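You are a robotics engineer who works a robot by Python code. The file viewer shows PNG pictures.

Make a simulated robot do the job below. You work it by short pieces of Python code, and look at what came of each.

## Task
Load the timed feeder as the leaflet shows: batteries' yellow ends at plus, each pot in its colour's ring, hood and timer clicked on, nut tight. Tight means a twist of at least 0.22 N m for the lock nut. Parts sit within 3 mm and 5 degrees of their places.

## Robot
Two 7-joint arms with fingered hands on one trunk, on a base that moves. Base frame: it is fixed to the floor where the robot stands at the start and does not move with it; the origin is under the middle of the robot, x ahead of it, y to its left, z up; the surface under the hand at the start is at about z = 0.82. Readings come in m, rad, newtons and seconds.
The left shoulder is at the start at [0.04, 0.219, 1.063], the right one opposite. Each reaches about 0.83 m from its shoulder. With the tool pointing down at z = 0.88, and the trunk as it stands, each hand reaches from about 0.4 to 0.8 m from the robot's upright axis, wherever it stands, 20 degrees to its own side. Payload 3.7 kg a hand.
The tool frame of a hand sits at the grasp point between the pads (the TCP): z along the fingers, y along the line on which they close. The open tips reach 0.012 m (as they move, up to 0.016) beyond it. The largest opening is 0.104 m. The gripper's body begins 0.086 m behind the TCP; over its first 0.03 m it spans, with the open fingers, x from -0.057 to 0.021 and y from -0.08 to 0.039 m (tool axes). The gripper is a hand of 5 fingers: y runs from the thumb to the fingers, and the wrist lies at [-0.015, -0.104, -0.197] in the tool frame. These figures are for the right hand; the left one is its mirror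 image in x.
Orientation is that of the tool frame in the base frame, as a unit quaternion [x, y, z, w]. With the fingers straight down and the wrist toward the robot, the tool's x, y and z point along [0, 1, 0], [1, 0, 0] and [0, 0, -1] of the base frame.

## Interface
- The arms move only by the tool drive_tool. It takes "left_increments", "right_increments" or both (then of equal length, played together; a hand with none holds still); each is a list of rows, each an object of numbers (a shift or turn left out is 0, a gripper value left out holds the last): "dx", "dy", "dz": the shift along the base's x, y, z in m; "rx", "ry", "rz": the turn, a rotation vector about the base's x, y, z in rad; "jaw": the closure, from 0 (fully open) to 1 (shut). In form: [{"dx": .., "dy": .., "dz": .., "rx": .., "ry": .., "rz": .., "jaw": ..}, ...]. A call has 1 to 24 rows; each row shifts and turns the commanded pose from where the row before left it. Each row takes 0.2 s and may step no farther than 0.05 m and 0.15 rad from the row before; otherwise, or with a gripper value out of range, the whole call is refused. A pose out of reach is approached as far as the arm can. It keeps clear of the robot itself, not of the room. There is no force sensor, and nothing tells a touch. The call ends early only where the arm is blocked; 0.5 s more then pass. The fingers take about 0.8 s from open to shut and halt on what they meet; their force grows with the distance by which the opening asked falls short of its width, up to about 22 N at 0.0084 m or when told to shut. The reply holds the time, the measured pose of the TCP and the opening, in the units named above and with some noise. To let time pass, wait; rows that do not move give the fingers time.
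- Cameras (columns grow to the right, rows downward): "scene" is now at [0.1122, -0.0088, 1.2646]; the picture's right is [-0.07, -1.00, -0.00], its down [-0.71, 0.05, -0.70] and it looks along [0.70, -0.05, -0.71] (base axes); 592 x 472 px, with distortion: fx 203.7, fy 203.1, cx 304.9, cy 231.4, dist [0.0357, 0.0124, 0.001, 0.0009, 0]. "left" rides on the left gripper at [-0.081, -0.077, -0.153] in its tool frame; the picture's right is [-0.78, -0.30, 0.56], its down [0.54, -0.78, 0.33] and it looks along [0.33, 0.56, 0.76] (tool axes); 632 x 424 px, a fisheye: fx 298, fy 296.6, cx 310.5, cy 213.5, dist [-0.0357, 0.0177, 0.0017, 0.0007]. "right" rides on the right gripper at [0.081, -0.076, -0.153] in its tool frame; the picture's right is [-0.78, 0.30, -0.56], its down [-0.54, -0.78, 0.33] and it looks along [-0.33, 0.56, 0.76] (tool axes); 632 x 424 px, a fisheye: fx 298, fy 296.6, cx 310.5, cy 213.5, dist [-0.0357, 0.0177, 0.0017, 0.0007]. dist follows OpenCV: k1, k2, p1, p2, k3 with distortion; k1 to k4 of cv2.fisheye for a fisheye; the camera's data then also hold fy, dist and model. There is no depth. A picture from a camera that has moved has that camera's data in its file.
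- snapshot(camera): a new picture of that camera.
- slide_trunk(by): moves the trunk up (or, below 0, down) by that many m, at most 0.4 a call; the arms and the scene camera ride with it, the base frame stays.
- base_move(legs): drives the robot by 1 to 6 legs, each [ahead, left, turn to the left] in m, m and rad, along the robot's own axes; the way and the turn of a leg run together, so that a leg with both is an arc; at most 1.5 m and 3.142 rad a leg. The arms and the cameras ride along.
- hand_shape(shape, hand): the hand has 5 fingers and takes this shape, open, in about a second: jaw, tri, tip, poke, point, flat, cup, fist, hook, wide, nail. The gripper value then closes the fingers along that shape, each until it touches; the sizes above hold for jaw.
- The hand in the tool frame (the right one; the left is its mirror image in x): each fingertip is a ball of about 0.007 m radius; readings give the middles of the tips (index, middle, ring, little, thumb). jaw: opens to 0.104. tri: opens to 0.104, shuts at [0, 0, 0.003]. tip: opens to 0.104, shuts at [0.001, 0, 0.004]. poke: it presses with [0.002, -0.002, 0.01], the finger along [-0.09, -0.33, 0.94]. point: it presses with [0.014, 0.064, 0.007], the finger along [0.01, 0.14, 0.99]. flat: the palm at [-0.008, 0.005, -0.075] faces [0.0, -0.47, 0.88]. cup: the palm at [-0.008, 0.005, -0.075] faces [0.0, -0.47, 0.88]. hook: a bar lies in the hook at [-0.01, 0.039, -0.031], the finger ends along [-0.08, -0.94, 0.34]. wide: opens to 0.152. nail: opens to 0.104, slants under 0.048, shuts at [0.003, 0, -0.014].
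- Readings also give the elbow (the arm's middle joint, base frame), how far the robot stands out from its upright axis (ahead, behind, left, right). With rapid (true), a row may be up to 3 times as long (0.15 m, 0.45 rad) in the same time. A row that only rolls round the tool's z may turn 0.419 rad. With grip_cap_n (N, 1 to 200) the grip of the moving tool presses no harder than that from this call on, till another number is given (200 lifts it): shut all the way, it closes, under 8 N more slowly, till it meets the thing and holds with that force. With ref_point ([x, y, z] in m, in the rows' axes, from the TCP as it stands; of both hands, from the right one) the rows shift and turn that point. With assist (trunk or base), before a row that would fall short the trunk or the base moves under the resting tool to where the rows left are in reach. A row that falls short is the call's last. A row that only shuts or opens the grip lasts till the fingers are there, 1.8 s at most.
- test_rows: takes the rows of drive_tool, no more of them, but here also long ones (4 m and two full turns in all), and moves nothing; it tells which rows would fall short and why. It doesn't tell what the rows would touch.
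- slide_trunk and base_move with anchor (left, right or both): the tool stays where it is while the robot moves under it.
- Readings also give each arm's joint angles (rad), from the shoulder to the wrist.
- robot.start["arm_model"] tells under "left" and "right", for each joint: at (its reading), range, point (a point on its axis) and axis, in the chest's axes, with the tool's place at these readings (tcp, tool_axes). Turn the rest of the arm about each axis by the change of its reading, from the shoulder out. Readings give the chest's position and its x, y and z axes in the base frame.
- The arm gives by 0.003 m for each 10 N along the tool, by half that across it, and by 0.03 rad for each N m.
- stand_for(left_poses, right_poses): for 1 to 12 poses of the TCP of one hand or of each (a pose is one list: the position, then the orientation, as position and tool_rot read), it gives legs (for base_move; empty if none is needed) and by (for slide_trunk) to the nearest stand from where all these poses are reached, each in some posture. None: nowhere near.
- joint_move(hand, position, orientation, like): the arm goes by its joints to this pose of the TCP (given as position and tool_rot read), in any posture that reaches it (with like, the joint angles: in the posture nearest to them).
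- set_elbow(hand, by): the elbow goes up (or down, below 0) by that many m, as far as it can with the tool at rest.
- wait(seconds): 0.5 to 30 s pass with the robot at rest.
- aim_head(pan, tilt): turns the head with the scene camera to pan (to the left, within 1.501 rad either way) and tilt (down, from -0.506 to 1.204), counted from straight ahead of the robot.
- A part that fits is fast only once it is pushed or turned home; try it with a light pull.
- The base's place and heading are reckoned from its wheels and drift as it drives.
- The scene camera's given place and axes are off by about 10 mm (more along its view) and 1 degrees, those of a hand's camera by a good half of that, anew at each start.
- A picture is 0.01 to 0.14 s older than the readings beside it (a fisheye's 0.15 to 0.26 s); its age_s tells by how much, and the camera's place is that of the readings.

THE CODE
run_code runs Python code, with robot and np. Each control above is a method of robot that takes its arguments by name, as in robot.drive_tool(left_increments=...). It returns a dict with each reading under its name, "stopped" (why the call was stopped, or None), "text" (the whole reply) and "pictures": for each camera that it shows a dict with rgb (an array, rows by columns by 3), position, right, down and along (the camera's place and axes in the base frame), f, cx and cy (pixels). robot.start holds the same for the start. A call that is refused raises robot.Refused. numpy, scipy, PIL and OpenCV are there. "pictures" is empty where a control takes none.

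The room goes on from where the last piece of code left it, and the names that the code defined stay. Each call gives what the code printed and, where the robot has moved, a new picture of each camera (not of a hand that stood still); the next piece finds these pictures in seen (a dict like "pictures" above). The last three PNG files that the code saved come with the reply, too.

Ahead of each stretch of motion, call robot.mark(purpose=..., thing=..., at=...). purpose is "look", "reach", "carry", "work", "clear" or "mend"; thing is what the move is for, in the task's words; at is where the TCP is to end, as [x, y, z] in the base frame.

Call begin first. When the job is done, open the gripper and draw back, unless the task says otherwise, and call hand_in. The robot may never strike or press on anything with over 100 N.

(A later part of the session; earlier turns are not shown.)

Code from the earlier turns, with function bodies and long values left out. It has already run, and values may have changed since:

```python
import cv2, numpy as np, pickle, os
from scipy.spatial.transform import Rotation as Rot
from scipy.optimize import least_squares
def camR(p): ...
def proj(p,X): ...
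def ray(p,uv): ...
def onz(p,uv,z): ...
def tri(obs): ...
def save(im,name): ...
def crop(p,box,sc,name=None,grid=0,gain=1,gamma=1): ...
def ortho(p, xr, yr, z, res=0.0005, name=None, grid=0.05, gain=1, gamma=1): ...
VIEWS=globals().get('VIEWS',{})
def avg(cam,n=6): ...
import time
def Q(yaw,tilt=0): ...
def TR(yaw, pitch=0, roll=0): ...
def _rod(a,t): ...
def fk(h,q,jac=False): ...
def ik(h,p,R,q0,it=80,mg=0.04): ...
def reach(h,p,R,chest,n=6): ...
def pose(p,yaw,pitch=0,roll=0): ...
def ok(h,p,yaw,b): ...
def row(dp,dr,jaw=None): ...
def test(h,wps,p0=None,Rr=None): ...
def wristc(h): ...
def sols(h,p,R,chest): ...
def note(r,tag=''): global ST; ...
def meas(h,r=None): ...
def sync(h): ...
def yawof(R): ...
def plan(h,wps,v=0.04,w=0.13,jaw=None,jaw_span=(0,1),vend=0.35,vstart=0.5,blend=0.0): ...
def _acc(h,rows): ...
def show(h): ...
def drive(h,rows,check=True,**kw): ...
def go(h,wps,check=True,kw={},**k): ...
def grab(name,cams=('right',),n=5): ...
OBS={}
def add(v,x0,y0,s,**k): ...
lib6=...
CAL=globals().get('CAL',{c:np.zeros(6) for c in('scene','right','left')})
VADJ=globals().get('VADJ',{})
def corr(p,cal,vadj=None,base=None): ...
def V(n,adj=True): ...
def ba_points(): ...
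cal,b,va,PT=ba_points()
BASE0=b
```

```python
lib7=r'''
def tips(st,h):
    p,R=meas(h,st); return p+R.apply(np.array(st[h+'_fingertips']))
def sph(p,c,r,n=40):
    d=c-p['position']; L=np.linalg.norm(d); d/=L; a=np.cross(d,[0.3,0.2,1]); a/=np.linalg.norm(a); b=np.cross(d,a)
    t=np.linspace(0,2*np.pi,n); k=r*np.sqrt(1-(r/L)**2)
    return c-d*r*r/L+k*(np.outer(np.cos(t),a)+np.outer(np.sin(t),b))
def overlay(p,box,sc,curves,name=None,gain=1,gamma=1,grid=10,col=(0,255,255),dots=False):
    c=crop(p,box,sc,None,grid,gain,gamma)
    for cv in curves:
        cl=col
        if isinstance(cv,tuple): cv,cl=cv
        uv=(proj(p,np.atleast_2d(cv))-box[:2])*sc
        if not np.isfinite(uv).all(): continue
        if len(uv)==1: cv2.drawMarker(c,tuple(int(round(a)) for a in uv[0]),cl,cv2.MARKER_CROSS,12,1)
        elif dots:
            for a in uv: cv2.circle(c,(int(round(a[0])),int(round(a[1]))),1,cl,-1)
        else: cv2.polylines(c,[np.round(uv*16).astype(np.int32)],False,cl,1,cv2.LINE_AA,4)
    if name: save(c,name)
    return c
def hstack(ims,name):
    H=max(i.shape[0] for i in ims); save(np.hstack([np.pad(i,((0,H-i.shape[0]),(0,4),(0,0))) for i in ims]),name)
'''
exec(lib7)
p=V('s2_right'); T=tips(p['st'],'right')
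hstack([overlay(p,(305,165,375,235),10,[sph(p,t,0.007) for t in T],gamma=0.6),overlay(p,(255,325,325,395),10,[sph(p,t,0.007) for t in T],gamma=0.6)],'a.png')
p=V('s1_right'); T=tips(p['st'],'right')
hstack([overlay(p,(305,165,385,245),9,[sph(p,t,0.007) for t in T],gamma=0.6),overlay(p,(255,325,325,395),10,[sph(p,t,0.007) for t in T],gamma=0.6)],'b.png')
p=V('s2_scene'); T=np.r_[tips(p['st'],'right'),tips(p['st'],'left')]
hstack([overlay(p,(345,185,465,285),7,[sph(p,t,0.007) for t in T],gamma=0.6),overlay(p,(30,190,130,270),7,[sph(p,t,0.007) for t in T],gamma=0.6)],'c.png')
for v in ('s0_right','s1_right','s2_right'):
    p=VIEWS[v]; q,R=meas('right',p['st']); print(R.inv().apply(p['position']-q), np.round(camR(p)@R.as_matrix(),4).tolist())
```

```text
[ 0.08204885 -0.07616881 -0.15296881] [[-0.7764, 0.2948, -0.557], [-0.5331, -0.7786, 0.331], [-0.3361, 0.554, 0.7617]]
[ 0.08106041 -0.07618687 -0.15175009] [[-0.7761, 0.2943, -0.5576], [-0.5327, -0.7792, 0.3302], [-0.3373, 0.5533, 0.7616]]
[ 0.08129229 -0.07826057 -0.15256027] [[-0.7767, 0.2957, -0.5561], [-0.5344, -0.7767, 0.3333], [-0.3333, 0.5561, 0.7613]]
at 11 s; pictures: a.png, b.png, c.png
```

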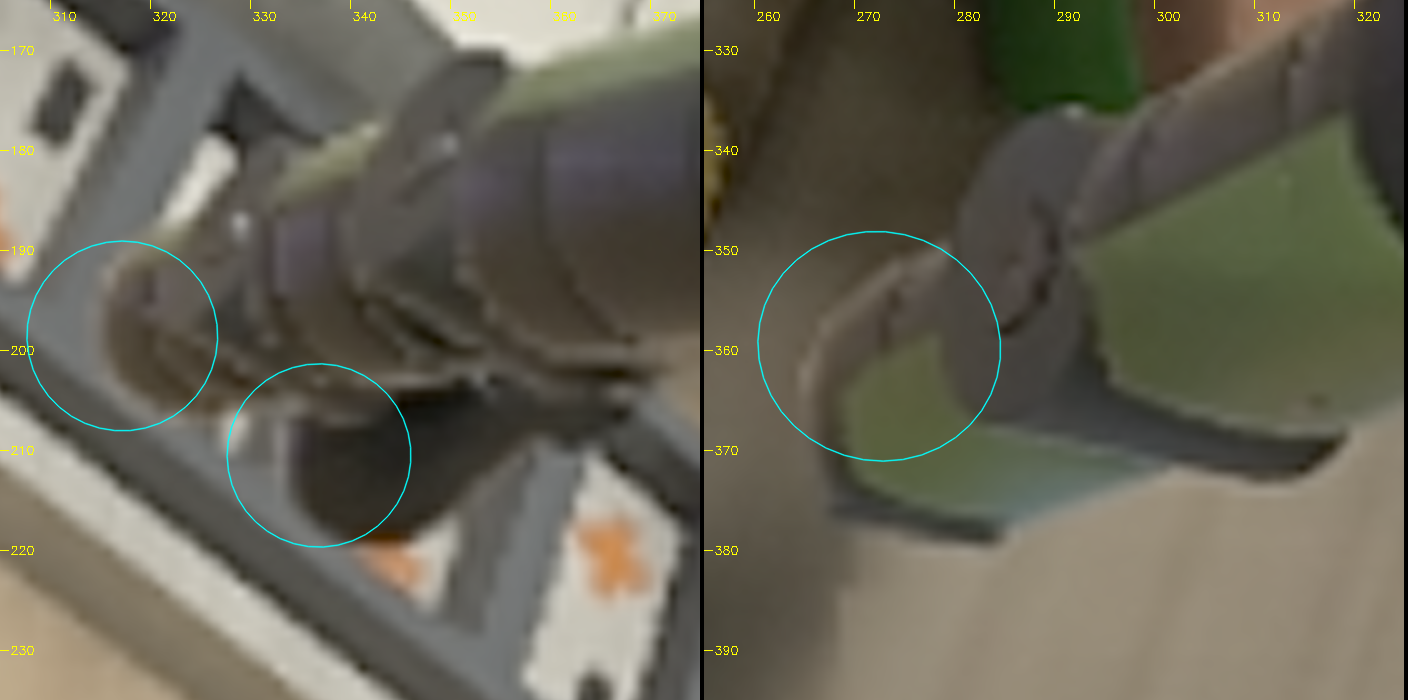

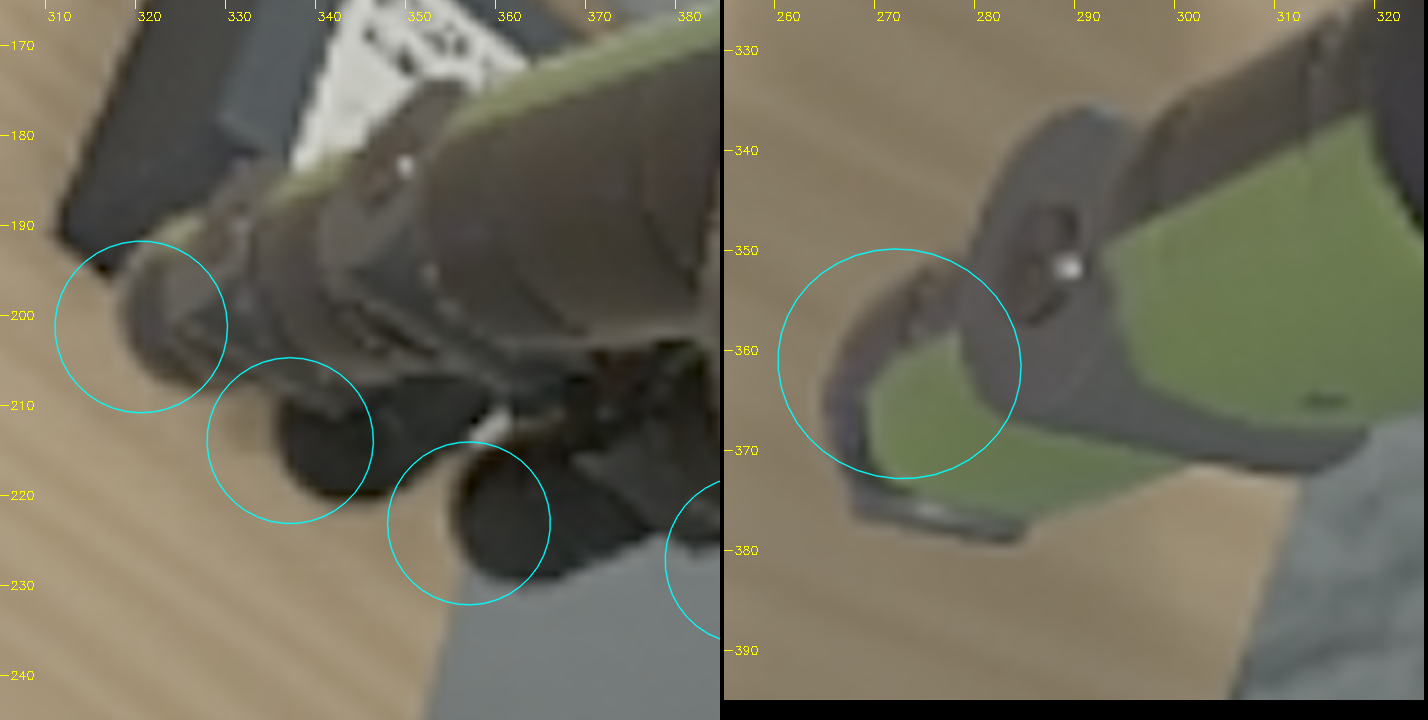

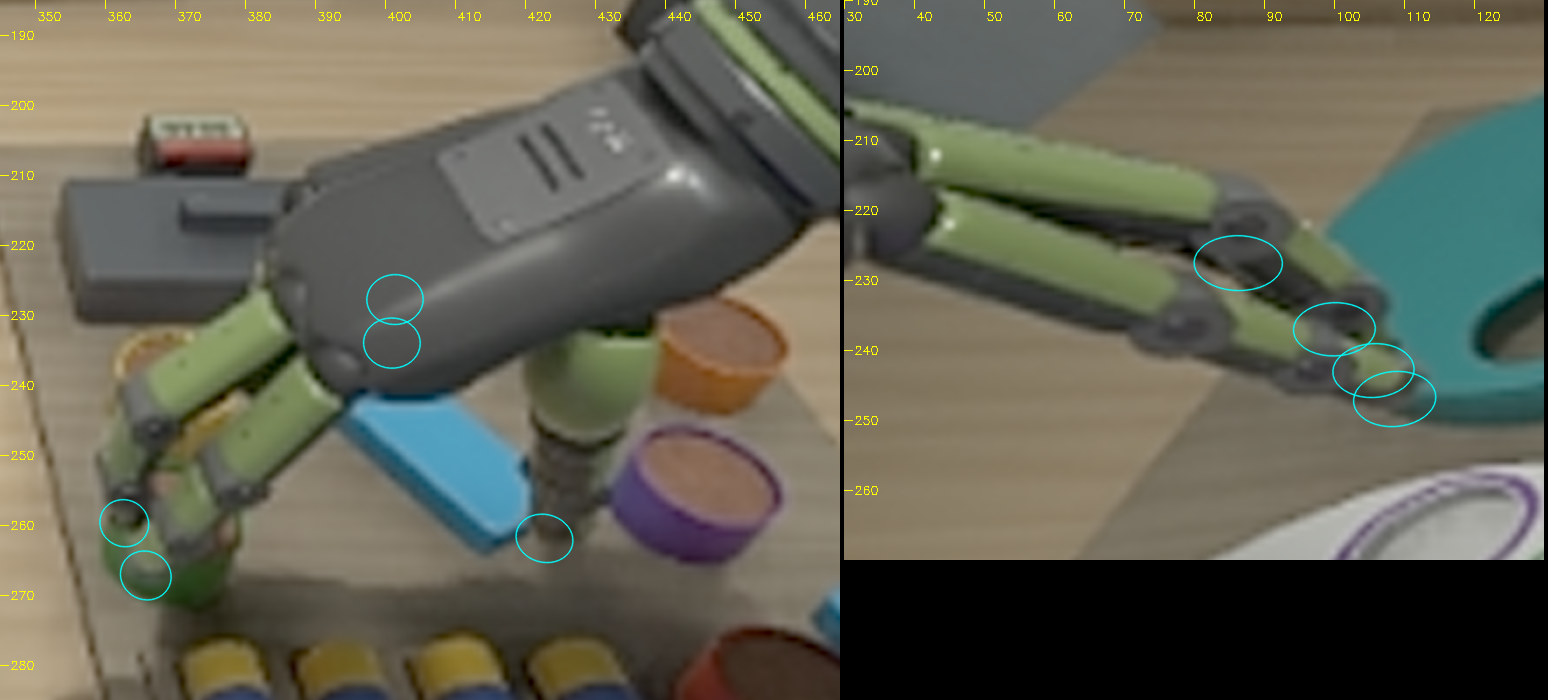

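```python
hstack([ortho(V('s0_right'),(0.48,0.67),(-0.24,-0.12),0.857,0.00025,grid=0.02),ortho(V('s2_scene'),(0.48,0.67),(-0.24,-0.12),0.857,0.00025,grid=0.02),ortho(V('s0_left'),(0.48,0.67),(-0.24,-0.12),0.857,0.00025,grid=0.02)],'a.png')
hstack([ortho(V('s0_right'),(0.40,0.72),(-0.16,0.12),0.884,0.0004,grid=0.02),ortho(V('s2_left'),(0.40,0.72),(-0.16,0.12),0.884,0.0004,grid=0.02)],'b.png')
hstack([ortho(V('s2_right'),(0.40,0.72),(-0.16,0.12),0.845,0.0004,grid=0.02),ortho(V('s2_scene'),(0.40,0.72),(-0.16,0.12),0.845,0.0004,grid=0.02)],'c.png')
```

```text
at 11 s; pictures: a.png, b.png, c.png
```

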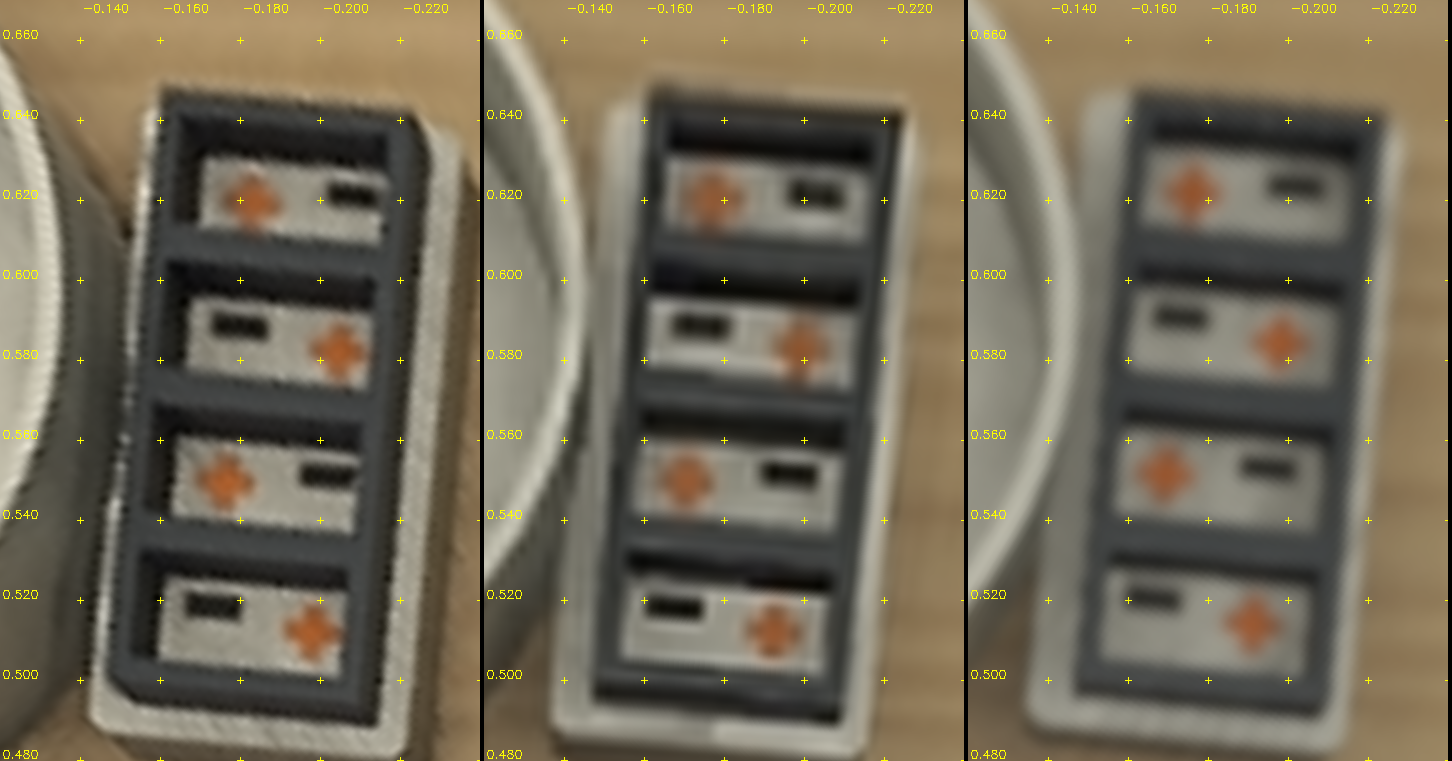

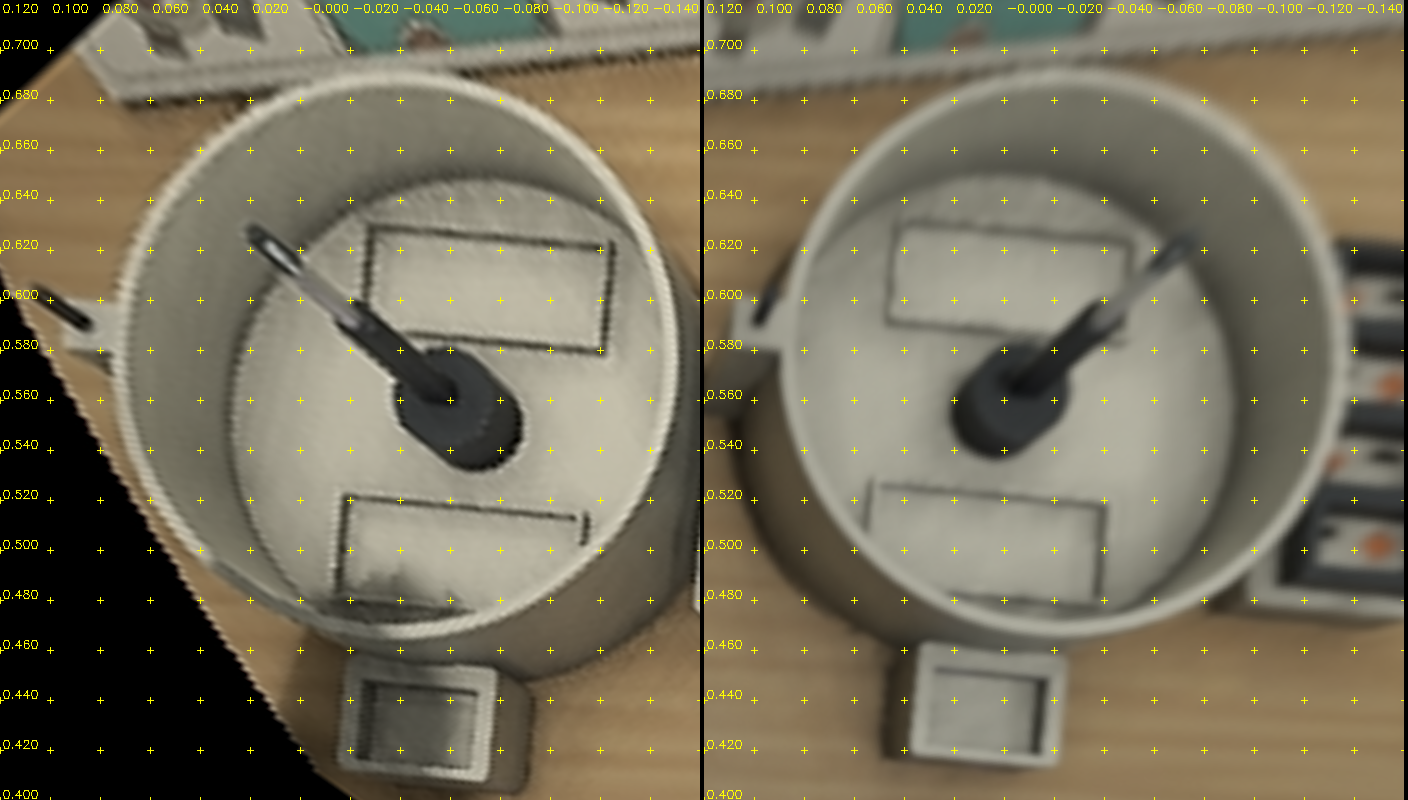

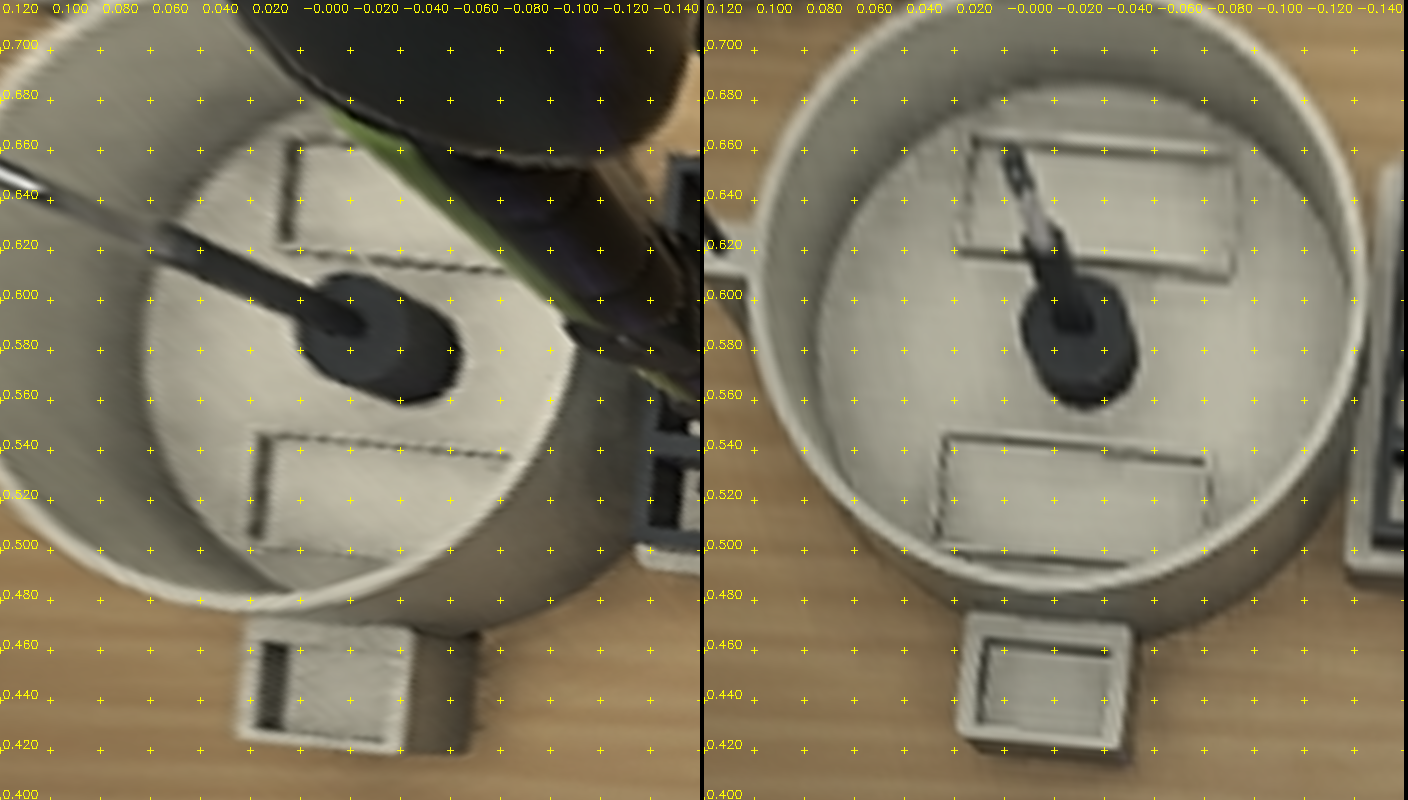

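```python
lib8=r'''
from scipy.ndimage import map_coordinates, gaussian_filter1d
def Rz(a): c,s=np.cos(a),np.sin(a); return np.array([[c,-s,0],[s,c,0],[0,0,1.]])
def seg(a,b,n,trim=0.12):
    a=np.array(a,float);b=np.array(b,float); t=np.linspace(trim,1-trim,n)[:,None]
    d=(b-a); d=d/(np.linalg.norm(d)+1e-12)
    return a+(b-a)*t,np.tile(d,(n,1))
def circ(c,r,n,a0=0,a1=2*np.pi):
    t=a0+(a1-a0)*(np.arange(n)+0.5)/n
    return np.array(c,float)+r*np.stack([np.cos(t),np.sin(t),0*t],1),np.stack([-np.sin(t),np.cos(t),0*t],1)
def rect(name,cu,cv,hu,hv,z,nu=4,nv=4,trim=0.15,sides='nflr'):
    E={}
    if 'n' in sides: E[name+'.n']=seg((cu-hu,cv-hv,z),(cu-hu,cv+hv,z),nv,trim)
    if 'f' in sides: E[name+'.f']=seg((cu+hu,cv-hv,z),(cu+hu,cv+hv,z),nv,trim)
    if 'l' in sides: E[name+'.l']=seg((cu-hu,cv+hv,z),(cu+hu,cv+hv,z),nu,trim)
    if 'r' in sides: E[name+'.r']=seg((cu-hu,cv-hv,z),(cu+hu,cv-hv,z),nu,trim)
    return E
def silh(name,a,b,r,cam,n=4,trim=0.15):
    a=np.array(a,float);b=np.array(b,float); d=(b-a)/np.linalg.norm(b-a)
    w=cam-a; w=w-d*(w@d); L=np.linalg.norm(w); w/=L; s=np.cross(d,w); k=r/L
    return {name+'.s%d'%i:seg(a+r*(k*w+sg*np.sqrt(1-k*k)*s),b+r*(k*w+sg*np.sqrt(1-k*k)*s),n,trim) for i,sg in enumerate((1,-1))}
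def inbox(P,cu,cv,hu,hv,z0,z1,m=0): return (abs(P[...,0]-cu)<hu+m)&(abs(P[...,1]-cv)<hv+m)&(P[...,2]>z0-m)&(P[...,2]<z1+m)
def incyl(P,cu,cv,r,z0,z1,m=0): return (np.hypot(P[...,0]-cu,P[...,1]-cv)<r+m)&(P[...,2]>z0-m)&(P[...,2]<z1+m)
# an object: dict(pose=f(M,view)->(t,R), edges=f(M,camlocal)->{name:(pts,tan)}, solid=f(M,P,m)->bool, views=f(name)->bool)
OBJ=globals().get('OBJ',{}); M=globals().get('M',{})
def handmask(p):
    H,W=p['rgb'].shape[:2]; m=np.zeros((H,W),np.uint8)
    if p['cam']=='scene':
        for h in ('left','right'):
            q,R=meas(h,p['st']); sx=1 if h=='right' else -1
            w=q+R.apply([-0.015*sx,-0.104,-0.197]); e=np.array(p['st'][h+'_elbow']); pal=q+R.apply([-0.015*sx,-0.01,-0.09])
            segs=[(w,pal,0.05),(w,e,0.06)]+[(pal,t,0.016) for t in tips(p['st'],h)]+[(q+R.apply(np.array(t)*[1,0.9,0]+[0,0,-0.05]),q+R.apply(t),0.016) for t in p['st'][h+'_fingertips']]
            for a,b,r in segs:
                for s in np.linspace(0,1,14):
                    c=a+(b-a)*s
                    cc=camR(p)@(c-p['position'])
                    if cc[2]<0.08 or np.hypot(cc[0],cc[1])/cc[2]>2.2: continue
                    cv2.fillPoly(m,[np.clip(proj(p,sph(p,c,r,16)),-3000,3000).astype(np.int32)],1)
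        return m
    h=p['cam']; T=proj(p,tips(p['st'],h)); F=(lambda a:np.array(a,float)) if h=='right' else (lambda a:np.array([[612-x,y] for x,y in a],float))
    cv2.fillPoly(m,[F([(378,200),(385,165),(410,152),(445,158),(505,200),(570,265),(650,255),(650,430),(470,430),(425,335),(380,340),(325,320),(345,270),(378,240)]).astype(np.int32)],1)
    kn=F([(405,185),(410,205),(420,215),(430,230),(360,300)])
    for t,k,r in zip(T,kn,(14,13,13,13,19)):
        cv2.line(m,tuple(int(a) for a in t+(3 if h=='right' else -3,1)),tuple(int(a) for a in k),1,2*r)
    cv2.line(m,tuple(int(a) for a in 0.65*T[0]+0.35*kn[0]+(0,-8)),tuple(int(a) for a in kn[0]),1,46)
    cv2.line(m,tuple(int(a) for a in 0.7*T[4]+0.3*kn[4]),tuple(int(a) for a in kn[4]),1,56)
    yy,xx=np.mgrid[:H,:W]; m[np.hypot(xx-p['cx'],yy-p['cy'])>312]=1
    return m
def wedges(o,M,v,campos):
    t,R=OBJ[o]['pose'](M,v); E=OBJ[o]['edges'](M,R.T@(campos-t))
    return {k:(a@R.T+t,b@R.T) for k,(a,b) in E.items()}
_S=np.r_[np.arange(0.002,0.02,0.001),np.arange(0.02,0.06,0.002),np.arange(0.06,0.2,0.003)]
def visible(M,v,p,X,own=None):
    d=p['position']-X; d/=np.linalg.norm(d,axis=1)[:,None]; Pn=X[:,None,:]+d[:,None,:]*_S[None,:,None]
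    occ=np.zeros(len(X),bool)
    for o,ob in OBJ.items():
        if not ob['views'](v) or 'solid' not in ob: continue
        t,R=ob['pose'](M,v); occ|=ob['solid'](M,(Pn-t)@R,-0.0003 if o==own else 0.0).any(1)
    return ~occ
def measure(v,objs,Rg=2.0,thr=3.0,p=None,mask=True,skip=()):
    p=p or V(v); im=np.sqrt(np.clip(p['rgb'],0,255)/255)*255*0.5+0.5*p['rgb']; hm=handmask(p)*mask if 'hm' not in VIEWS[v] else VIEWS[v]['hm']; H,W=hm.shape; out=[]
    ss=np.arange(-Rg-1,Rg+1.001,0.125)
    for o in objs:
        if not OBJ[o]['views'](v): continue
        for k,(X,T) in wedges(o,M,v,p['position']).items():
            if any(k.startswith(s) for s in skip): continue
            if ((X-p['position'])@p['along']<0.03).any(): continue
            uv=proj(p,X); t=proj(p,X+T*1e-4)-uv; tl=np.linalg.norm(t,axis=1); t/=tl[:,None]+1e-12; n=np.stack([-t[:,1],t[:,0]],1)
            ok=(uv[:,0]>4)&(uv[:,0]<W-5)&(uv[:,1]>4)&(uv[:,1]<H-5)
            if not ok.any(): continue
            ok[ok]&=hm[np.round(uv[ok,1]).astype(int),np.round(uv[ok,0]).astype(int)]==0
            if not ok.any(): continue
            ok&=visible(M,v,p,X,o)
            for i in np.where(ok)[0]:
                g=uv[i]+ss[:,None,None]*n[i]+np.linspace(-1.2,1.2,5)[None,:,None]*t[i]
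                pr=cv2.remap(im.astype(np.float32),g[...,0].astype(np.float32),g[...,1].astype(np.float32),cv2.INTER_CUBIC).mean(1)
                gr=np.linalg.norm(gaussian_filter1d(pr,3,axis=0,order=1,mode='nearest'),axis=1)*8/np.sqrt(3)
                pk=[j for j in range(8,len(ss)-8) if gr[j]>=gr[j-1] and gr[j]>gr[j+1] and gr[j]>thr]
                if not pk: continue
                j=max(pk,key=lambda j:np.sqrt(gr[j])*np.exp(-0.5*(ss[j]/(0.6*Rg))**2))
                s=ss[j]+0.125*0.5*(gr[j-1]-gr[j+1])/(gr[j-1]-2*gr[j]+gr[j+1]-1e-9)
                out.append((o,k,i,uv[i]+s*n[i],n[i],min(1,np.sqrt(gr[j]/15))))
    return out
MEAS=globals().get('MEAS',{})
def fit(views,objs,free,cal=(),adj=False,base=False,prior={},sig=0.35,pts=False,quiet=False,extra=None,adjsig=(2e-4,6e-4)):
    global BASE0
    G={}
    for v in views:
        g={}
        for o,k,i,uv,n,w in MEAS.get(v,[]):
            if o in objs: g.setdefault(o,{}).setdefault(k,[]).append((i,uv,n,w))
        G[v]={o:{k:(np.array([a[0] for a in L])) for k,L in d.items()} for o,d in g.items()}
        A=[a for o,d in g.items() for k,L in d.items() for a in L]
        G[v]=(G[v],np.array([a[1] for a in A]),np.array([a[2] for a in A]),np.array([a[3] for a in A])*(0.7 if VIEWS[v]['cam']=='left' else 1))
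    pn=sorted({n for v in views for n in OBS.get(v,{})}) if pts else []
    pn=[n for n in pn if sum(n in OBS.get(v,{}) for v in views)>=2]
    x0=[M[k] for k in free]; sl={}
    def push(key,val): sl[key]=slice(len(x0),len(x0)+len(val)); x0.extend(val)
    for c in cal: push(c,CAL[c])
    if base: push('base',BASE0)
    if adj:
        for v in views: push(v,VADJ.get(v,np.zeros(6)))
    for n in pn: push('pt'+n,PT[n])
    x0=np.array(x0,float); nf=len(free); cache={}
    def fv(v,x,m):
        c=VIEWS[v]['cam']
        ca=x[sl[c]] if c in cal else CAL[c]; va=x[sl[v]] if adj else VADJ.get(v); b=(x[sl['base']] if base else BASE0) if v.startswith('s0') else None
        ns=[n for n in OBS.get(v,{}) if n in pn]; XP=np.array([x[sl['pt'+n]] for n in ns]).reshape(-1,3)
        key=(x[:nf].tobytes(),ca.tobytes(),None if va is None else va.tobytes(),None if b is None else b.tobytes(),XP.tobytes())
        if v in cache and key in cache[v]: return cache[v][key]
        p=corr(VIEWS[v],ca,va,b); g,uv,n,w=G[v]; r=[]
        if len(uv):
            Xs=[]
            for o,d in g.items():
                E=wedges(o,m,v,p['position']); Xs+= [E[k][0][i] for k,i in d.items()]
            r.append(np.sum((proj(p,np.concatenate(Xs))-uv)*n,1)*w/sig)
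        if ns: r.append((proj(p,XP)-np.array([OBS[v][n] for n in ns])).ravel()/0.4)
        r=np.concatenate(r) if r else np.zeros(0)
        cache.setdefault(v,{})
        if len(cache[v])>400: cache[v].clear()
        cache[v][key]=r
        return r
    def f(x):
        m=dict(M); m.update(zip(free,x[:nf])); r=[fv(v,x,m) for v in views]
        nd=sum(len(a) for a in r); rr=np.concatenate(r); rr=np.sign(rr)*np.sqrt(1.5**2*np.log1p((rr/1.5)**2))
        r=[rr]
        for c in cal: r.append(x[sl[c]]/([.008,.008,.02,.012,.012,.012] if c=='scene' else [.005,.005,.01,.007,.007,.007]))
        if base: r.append(x[sl['base']]/[.006,.006,.01])
        if adj:
            for v in views: r.append(x[sl[v]]/np.repeat(adjsig,3))
        r.append([(m[k]-prior[k][0])/prior[k][1] if k in prior else (m[k]-M[k])/0.02 for k in free])
        if extra: r.append(extra(m,x,sl))
        return np.concatenate(r)
    def jac(x):
        r0=f(x); J=np.zeros((len(r0),len(x)))
        for i in range(len(x)):
            y=x.copy(); y[i]+=2e-6; J[:,i]=(f(y)-r0)/2e-6
        return J
    s=least_squares(f,x0,jac,x_scale=0.001,max_nfev=12,xtol=1e-5,ftol=1e-4)
    x=s.x; sd=np.sqrt(np.diag(np.linalg.inv(s.jac.T@s.jac+1e-6*np.eye(len(x)))))
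    m=dict(M); m.update(zip(free,x[:nf])); res={v:fv(v,x,m) for v in views}
    M.update(zip(free,map(float,x[:nf])))
    for c in cal: CAL[c]=x[sl[c]]
    if base: BASE0=x[sl['base']]
    if adj:
        for v in views: VADJ[v]=x[sl[v]]
    for n in pn: PT[n]=x[sl['pt'+n]]
    if not quiet:
        print(', '.join('%s %.1f(%.1f)'%(k,M[k]*1000,e*1000) for k,e in zip(free,sd)))
        for c in cal: print(c,np.round(CAL[c]*1000,1),'+-',np.round(sd[sl[c]]*1000,1))
        if base: print('base',np.round(BASE0*1000,1))
        for v in views:
            if len(res[v]): print(v,len(res[v]),'med %.2f px'%(np.median(abs(res[v]))*sig),np.round(VADJ[v]*1000,1) if adj else '')
def draw(v,objs,box,sc,name=None,gamma=0.7,gain=1,showm=True,vis=True):
    p=V(v); c=crop(p,box,sc,None,10,gain,gamma)
    for o in objs:
        if not OBJ[o]['views'](v): continue
        for k,(X,T) in wedges(o,M,v,p['position']).items():
            ok=visible(M,v,p,X,o) if vis else np.ones(len(X),bool)
            ok&=(X-p['position'])@p['along']>0.03
            uv=proj(p,X); t=proj(p,X+T*1e-4)-uv; t/=np.linalg.norm(t,axis=1)[:,None]+1e-12
            for a,b in zip((uv[ok]-box[:2])*sc,t[ok]):
                if abs(a).max()<5000: cv2.line(c,tuple(np.round((a-b*sc*1.0)*16).astype(int).tolist()),tuple(np.round((a+b*sc*1.0)*16).astype(int).tolist()),(0,255,255),1,cv2.LINE_AA,4)
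    if showm:
        for o,k,i,uv,n,w in MEAS.get(v,[]):
            if o in objs: cv2.circle(c,tuple(np.round((uv-box[:2])*sc).astype(int).tolist()),1,(255,0,255),-1)
    if name: save(c,name)
    return c
'''
exec(lib8)
mod=r'''
def vnum(v): return int(v.split('_')[0][1:])
def flat(x,y,a,z): return lambda M,v:(np.array([M[x],M[y],z(M)]),Rz(M[a]))
def feeder_e(M,c):
    E={}
    E['rimo']=circ((0,0,M['Hr']),M['Ro'],60); E['rimi']=circ((0,0,M['Hr']),M['Ri'],60)
    E.update(silh('bowl',(0,0,0),(0,0,M['Hr']),M['Ro'],c,4,0.25))
    for i in range(4):
        u=M['bu']+(i-1.5)*M['bp']
        E.update(rect('pt%d'%i,u,M['bv'],M['pw'],M['pl'],M['zw'],3,5,0.2))
        E.update(rect('pf%d'%i,u,M['bv'],M['pw'],M['pl'],M['zb'],3,5,0.2))
    E.update(rect('fo',M['bu'],M['bv'],M['fu'],M['fv'],M['zw'],12,5,0.1)); E.update(rect('fb',M['bu'],M['bv'],M['fu'],M['fv'],M['zb'],12,5,0.1))
    E.update(rect('to',M['tou'],M['tv'],M['tohu'],M['tohv'],M['zt'],4,5,0.2,'nlr'))
    E.update(rect('ti',M['tu'],M['tv'],M['thu'],M['thv'],M['zt'],3,5,0.2)); E.update(rect('tf',M['tu'],M['tv'],M['thu'],M['thv'],M['ztf'],3,5,0.2))
    E['hubt']=circ((0,0,M['zh']),M['rh'],16); E['hubb']=circ((0,0,M['zf']),M['rh'],16); E.update(silh('hub',(0,0,M['zf']),(0,0,M['zh']),M['rh'],c,2,0.3))
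    return E
def feeder_s(M,P,m):
    r=np.hypot(P[...,0],P[...,1]); z=P[...,2]
    s=(r<M['Ro']+m)&(r>M['Ri']-m)&(z<M['Hr']+m)
    b=inbox(P,M['bu'],M['bv'],M['fu'],M['fv'],0,M['zw'],m)
    for i in range(4): b&=~inbox(P,M['bu']+(i-1.5)*M['bp'],M['bv'],M['pw'],M['pl'],M['zb'],1,-m)
    t=inbox(P,M['tou'],M['tv'],M['tohu'],M['tohv'],0,M['zt'],m)&~inbox(P,M['tu'],M['tv'],M['thu'],M['thv'],M['ztf'],1,-m)
    return s|b|t|incyl(P,0,0,M['rh'],0,M['zh'],m)|incyl(P,0,0,0.008,M['zh']+0.002,0.105,m)
OBJ['feeder']=dict(pose=flat('fx','fy','fa',lambda M:M['z0']),edges=feeder_e,solid=feeder_s,views=lambda v:True)
def bat_e(M,c):
    r,L=M['br'],M['bl']; E=silh('b',(-L,0,0),(L,0,0),r,c,7,0.1)
    for nm,u in (('e0',-L),('e1',L),('ey',M['by'])):
        t=(np.arange(20)+0.5)/20*2*np.pi
        E[nm]=(np.stack([0*t+u,r*np.cos(t),r*np.sin(t)],1),np.stack([0*t,-np.sin(t),np.cos(t)],1))
    return E
def bat_s(M,P,m): return (abs(P[...,0])<M['bl']+m)&(np.hypot(P[...,1],P[...,2])<M['br']+m)
GONE=globals().get('GONE',{})
def there(o): return lambda v:vnum(v)<GONE.get(o,1e9)
for i in range(4): OBJ['bat%d'%i]=dict(pose=flat('b%dx'%i,'b%dy'%i,'b%da'%i,lambda M:M['z0']+M['bz']),edges=bat_e,solid=bat_s,views=there('bat%d'%i))
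OBJ['cradle']=dict(pose=flat('b0x','b0y','b0a',lambda M:M['z0']),edges=lambda M,c:{},solid=lambda M,P,m:inbox(P,0,-0.065,0.035,0.087,0,0.010),views=lambda v:True)
def pot_e(M,c):
    E={'to':circ((0,0,M['ph']),M['pr'],24),'bo':circ((0,0,0),M['pr'],24)}; E.update(silh('s',(0,0,0),(0,0,M['ph']),M['pr'],c,2,0.3)); return E
def pot_s(M,P,m): return incyl(P,0,0,M['pr'],0,M['ph'],m)
POTS=['yel','grn','red','pur','ora','pnk']
for n in POTS: OBJ[n]=dict(pose=flat(n+'x',n+'y','zero',lambda M:M['z0']+M['zm']),edges=pot_e,solid=pot_s,views=there(n))
'''
exec(mod)
M.update(zero=0,z0=0.831,zm=0.004,fx=0.584,fy=-0.030,fa=-0.092,Hr=0.048,Ro=0.1155,Ri=0.1105,bu=0.003,bv=-0.1557,bp=0.0358,pw=0.0143,pl=0.027,zw=0.026,zb=0.016,fu=0.0735,fv=0.032,tou=-0.140,tv=0,tohu=0.024,tohv=0.0325,zt=0.02,tu=-0.141,thu=0.0175,thv=0.026,ztf=0.014,zh=0.022,rh=0.02,zf=0.005,br=0.013,bl=0.025,by=0.008,bz=0.018,ph=0.03,pr=0.024)
for n in POTS: M[n+'x'],M[n+'y']=PT[n][:2]
for i in range(4): M['b%dx'%i]=0.504-i*0.002; M['b%dy'%i]=-0.347-i*0.0435; M['b%da'%i]=-0.045
AL=list(OBJ)
draw('s0_right',AL,(0,10,190,165),7,'a.png'); draw('s1_right',AL,(40,120,290,310),6,'b.png'); draw('s2_right',AL,(150,55,430,424),3.5,'c.png')
```

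```text
at 11 s; pictures: a.png, b.png, c.png
```

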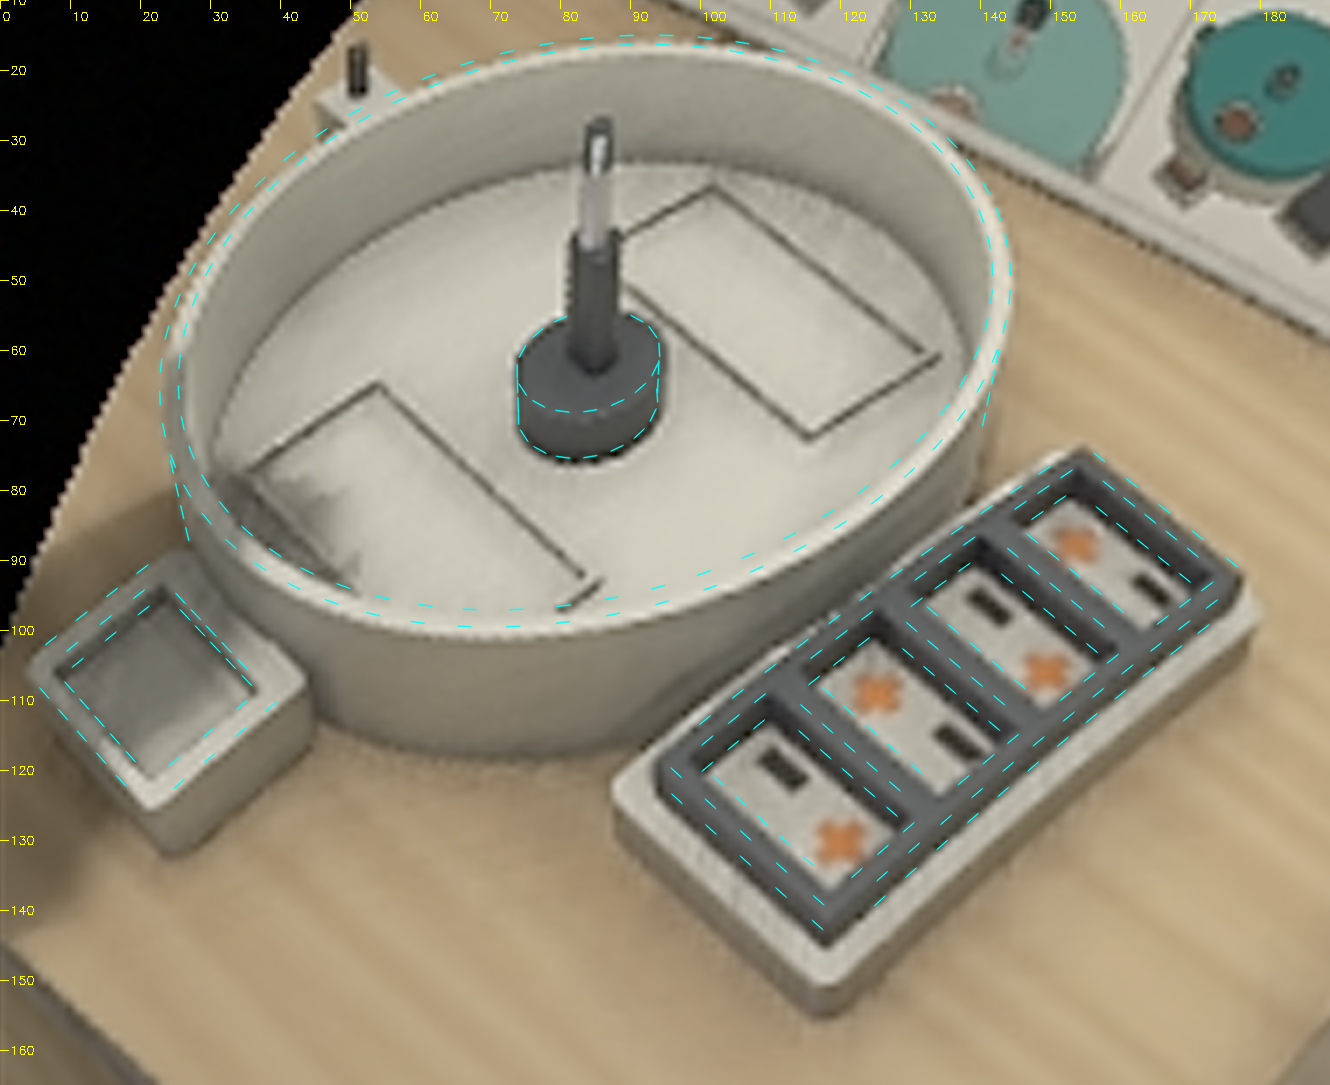

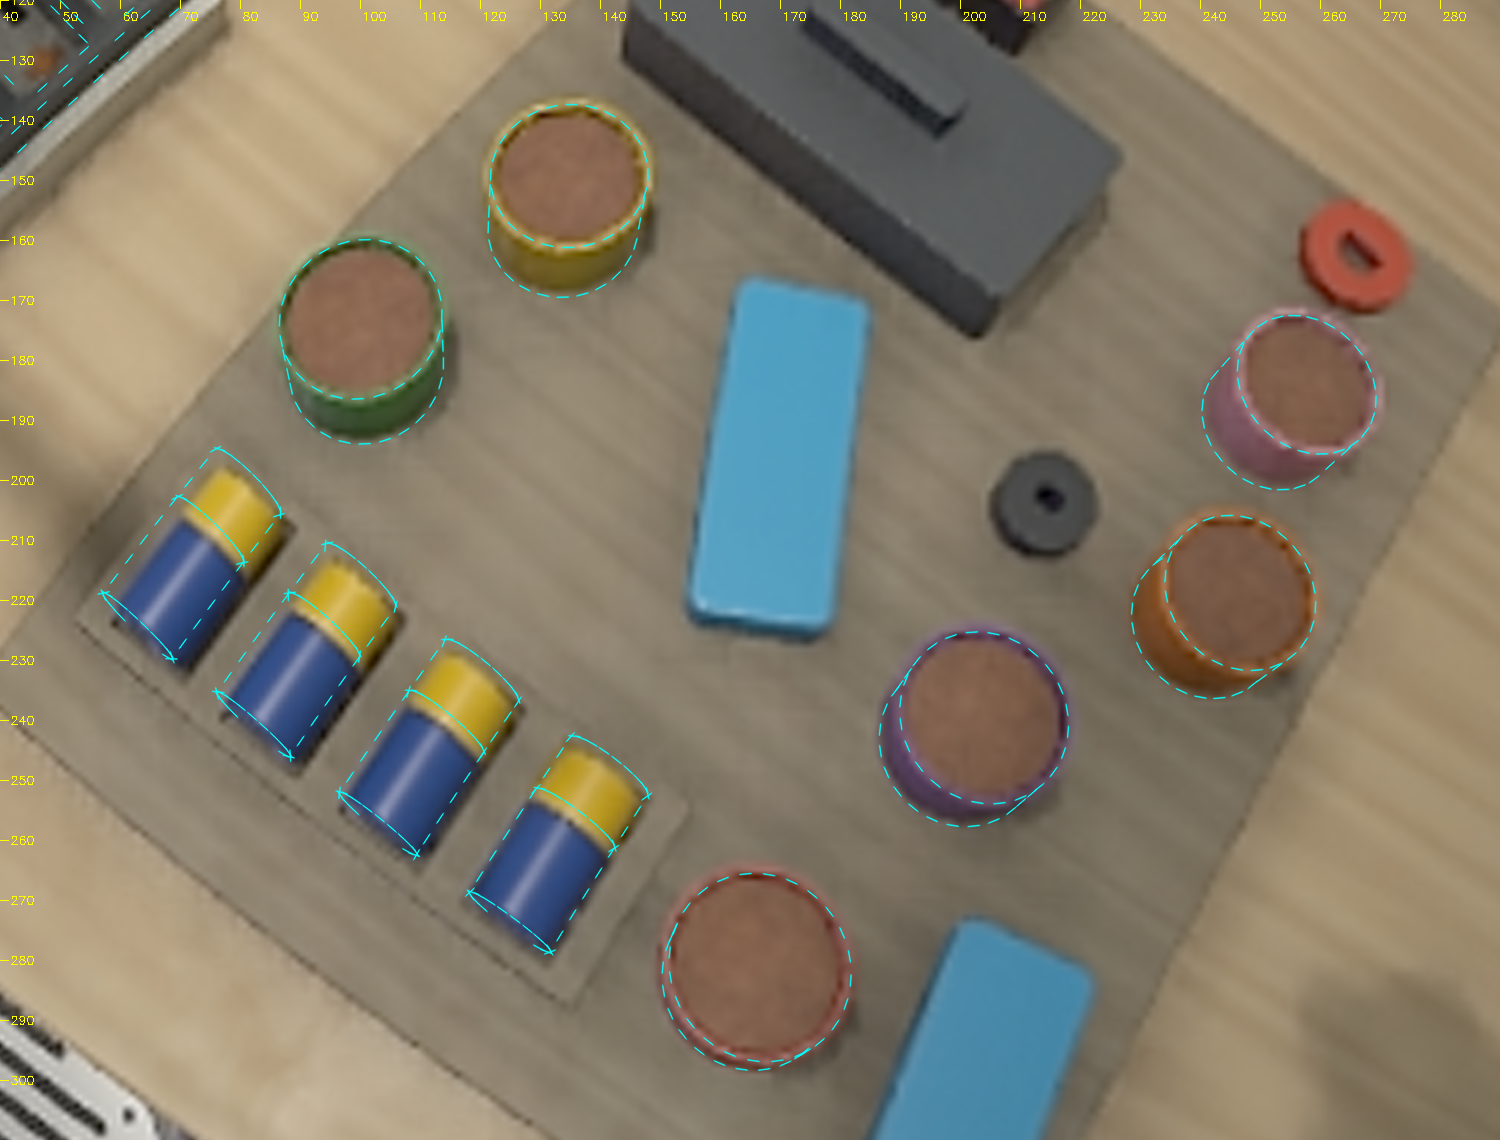

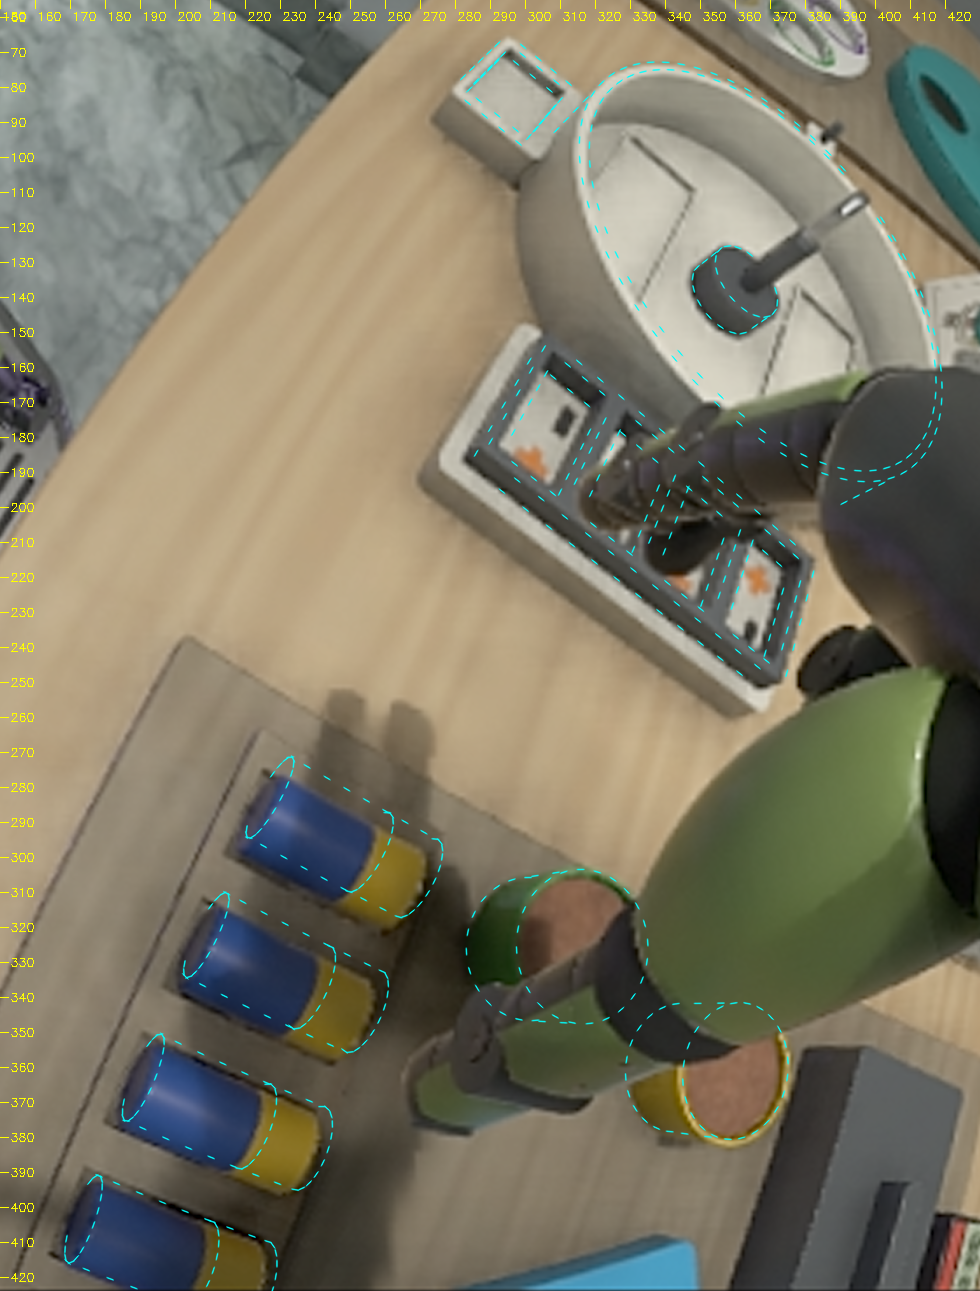

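```python
M.update(Hr=0.045,fy=-0.031,bv=-0.1547,bu=0.002,pr=0.025,ph=0.029,Ro=0.1148,Ri=0.110)
for i in range(4): M['b%dx'%i]=0.500-i*0.002; M['b%dy'%i]=-0.3515-i*0.0425
VS=['s0_right','s1_right','s2_right','s0_left','s1_left','s2_left','s0_scene','s1_scene','s2_scene']
FP=['fx','fy','fa','Hr','Ro','Ri','bu','bv','bp','pw','pl','zw','zb','fu','fv','tou','tv','tohu','tohv','zt','tu','thu','thv','ztf','zh','rh','zf']
BP=['br','bl','by','bz']+['b%d%s'%(i,s) for i in range(4) for s in 'xya']
PP=['ph','pr','zm']+[n+s for n in POTS for s in 'xy']
t=time.time()
for Rg in (2.2,1.5):
    for v in VS: MEAS[v]=measure(v,AL,Rg,skip=('bowl',))
    print(time.time()-t)
    fit(VS,AL,FP+BP+PP,cal=('scene','right','left'),base=True,quiet=Rg>2)
    print(time.time()-t)
draw('s0_right',AL,(0,10,190,165),7,'a.png'); draw('s2_scene',AL,(190,225,470,340),5,'b.png'); draw('s2_right',AL,(150,55,430,424),3.5,'c.png')
```

```text
3.500189781188965
16.097469329833984
18.649529457092285
fx 584.3(0.1), fy -30.5(0.1), fa -95.1(1.0), Hr 40.1(3.6), Ro 116.2(0.1), Ri 110.0(0.1), bu 0.1(0.2), bv -155.9(0.1), bp 36.0(0.0), pw 13.5(0.0), pl 26.0(0.1), zw 23.2(3.6), zb 11.8(3.6), fu 73.9(0.1), fv 31.9(0.1), tou -136.3(13.9), tv 0.0(0.2), tohu 27.9(13.9), tohv 33.2(0.1), zt 14.2(3.6), tu -142.0(0.1), thu 17.8(0.1), thv 25.7(0.1), ztf 14.1(3.6), zh 15.6(3.6), rh 21.6(0.1), zf -0.3(3.6), br 13.0(0.0), bl 24.3(0.0), by 7.1(0.1), bz 13.0(3.6), b0x 501.0(0.1), b0y -351.6(0.1), b0a -37.9(4.1), b1x 499.2(0.1), b1y -393.8(0.1), b1a -36.9(3.6), b2x 497.5(0.1), b2y -435.9(0.1), b2a -42.6(3.9), b3x 495.6(0.1), b3y -478.0(0.1), b3a -48.7(4.3), ph 25.4(0.1), pr 24.5(0.0), zm 2.4(3.6), yelx 653.2(0.2), yely -372.1(0.1), grnx 581.3(0.1), grny -350.9(0.1), redx 496.5(0.1), redy -539.0(0.1), purx 588.4(0.2), pury -560.4(0.1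), orax 663.0(0.2), oray -607.8(0.2), pnkx 738.6(0.2), pnky -595.2(0.2)
scene [-2.2 -3.9 21.1 -1.3 -9.6  2. ] +- [0.3 2.5 2.6 0.6 0.5 0.2]
right [ 1.7 -2.   4.1  5.7 -0.6  0.3] +- [2.  1.2 2.7 0.5 0.3 0.2]
left [ 5.8 -3.2 10.1 -8.3 -2.3 -1.9] +- [2.  1.2 2.7 0.5 0.8 0.3]
base [ 0.1 -3.2  0.2]
s0_right 637 med 0.15 px 
s1_right 592 med 0.20 px 
s2_right 413 med 0.19 px 
s0_left 556 med 0.16 px 
s1_left 695 med 0.18 px 
s2_left 293 med 0.14 px 
s0_scene 722 med 0.20 px 
s1_scene 732 med 0.15 px 
s2_scene 585 med 0.17 px 
29.761727809906006
at 11 s; pictures: a.png, b.png, c.png
```

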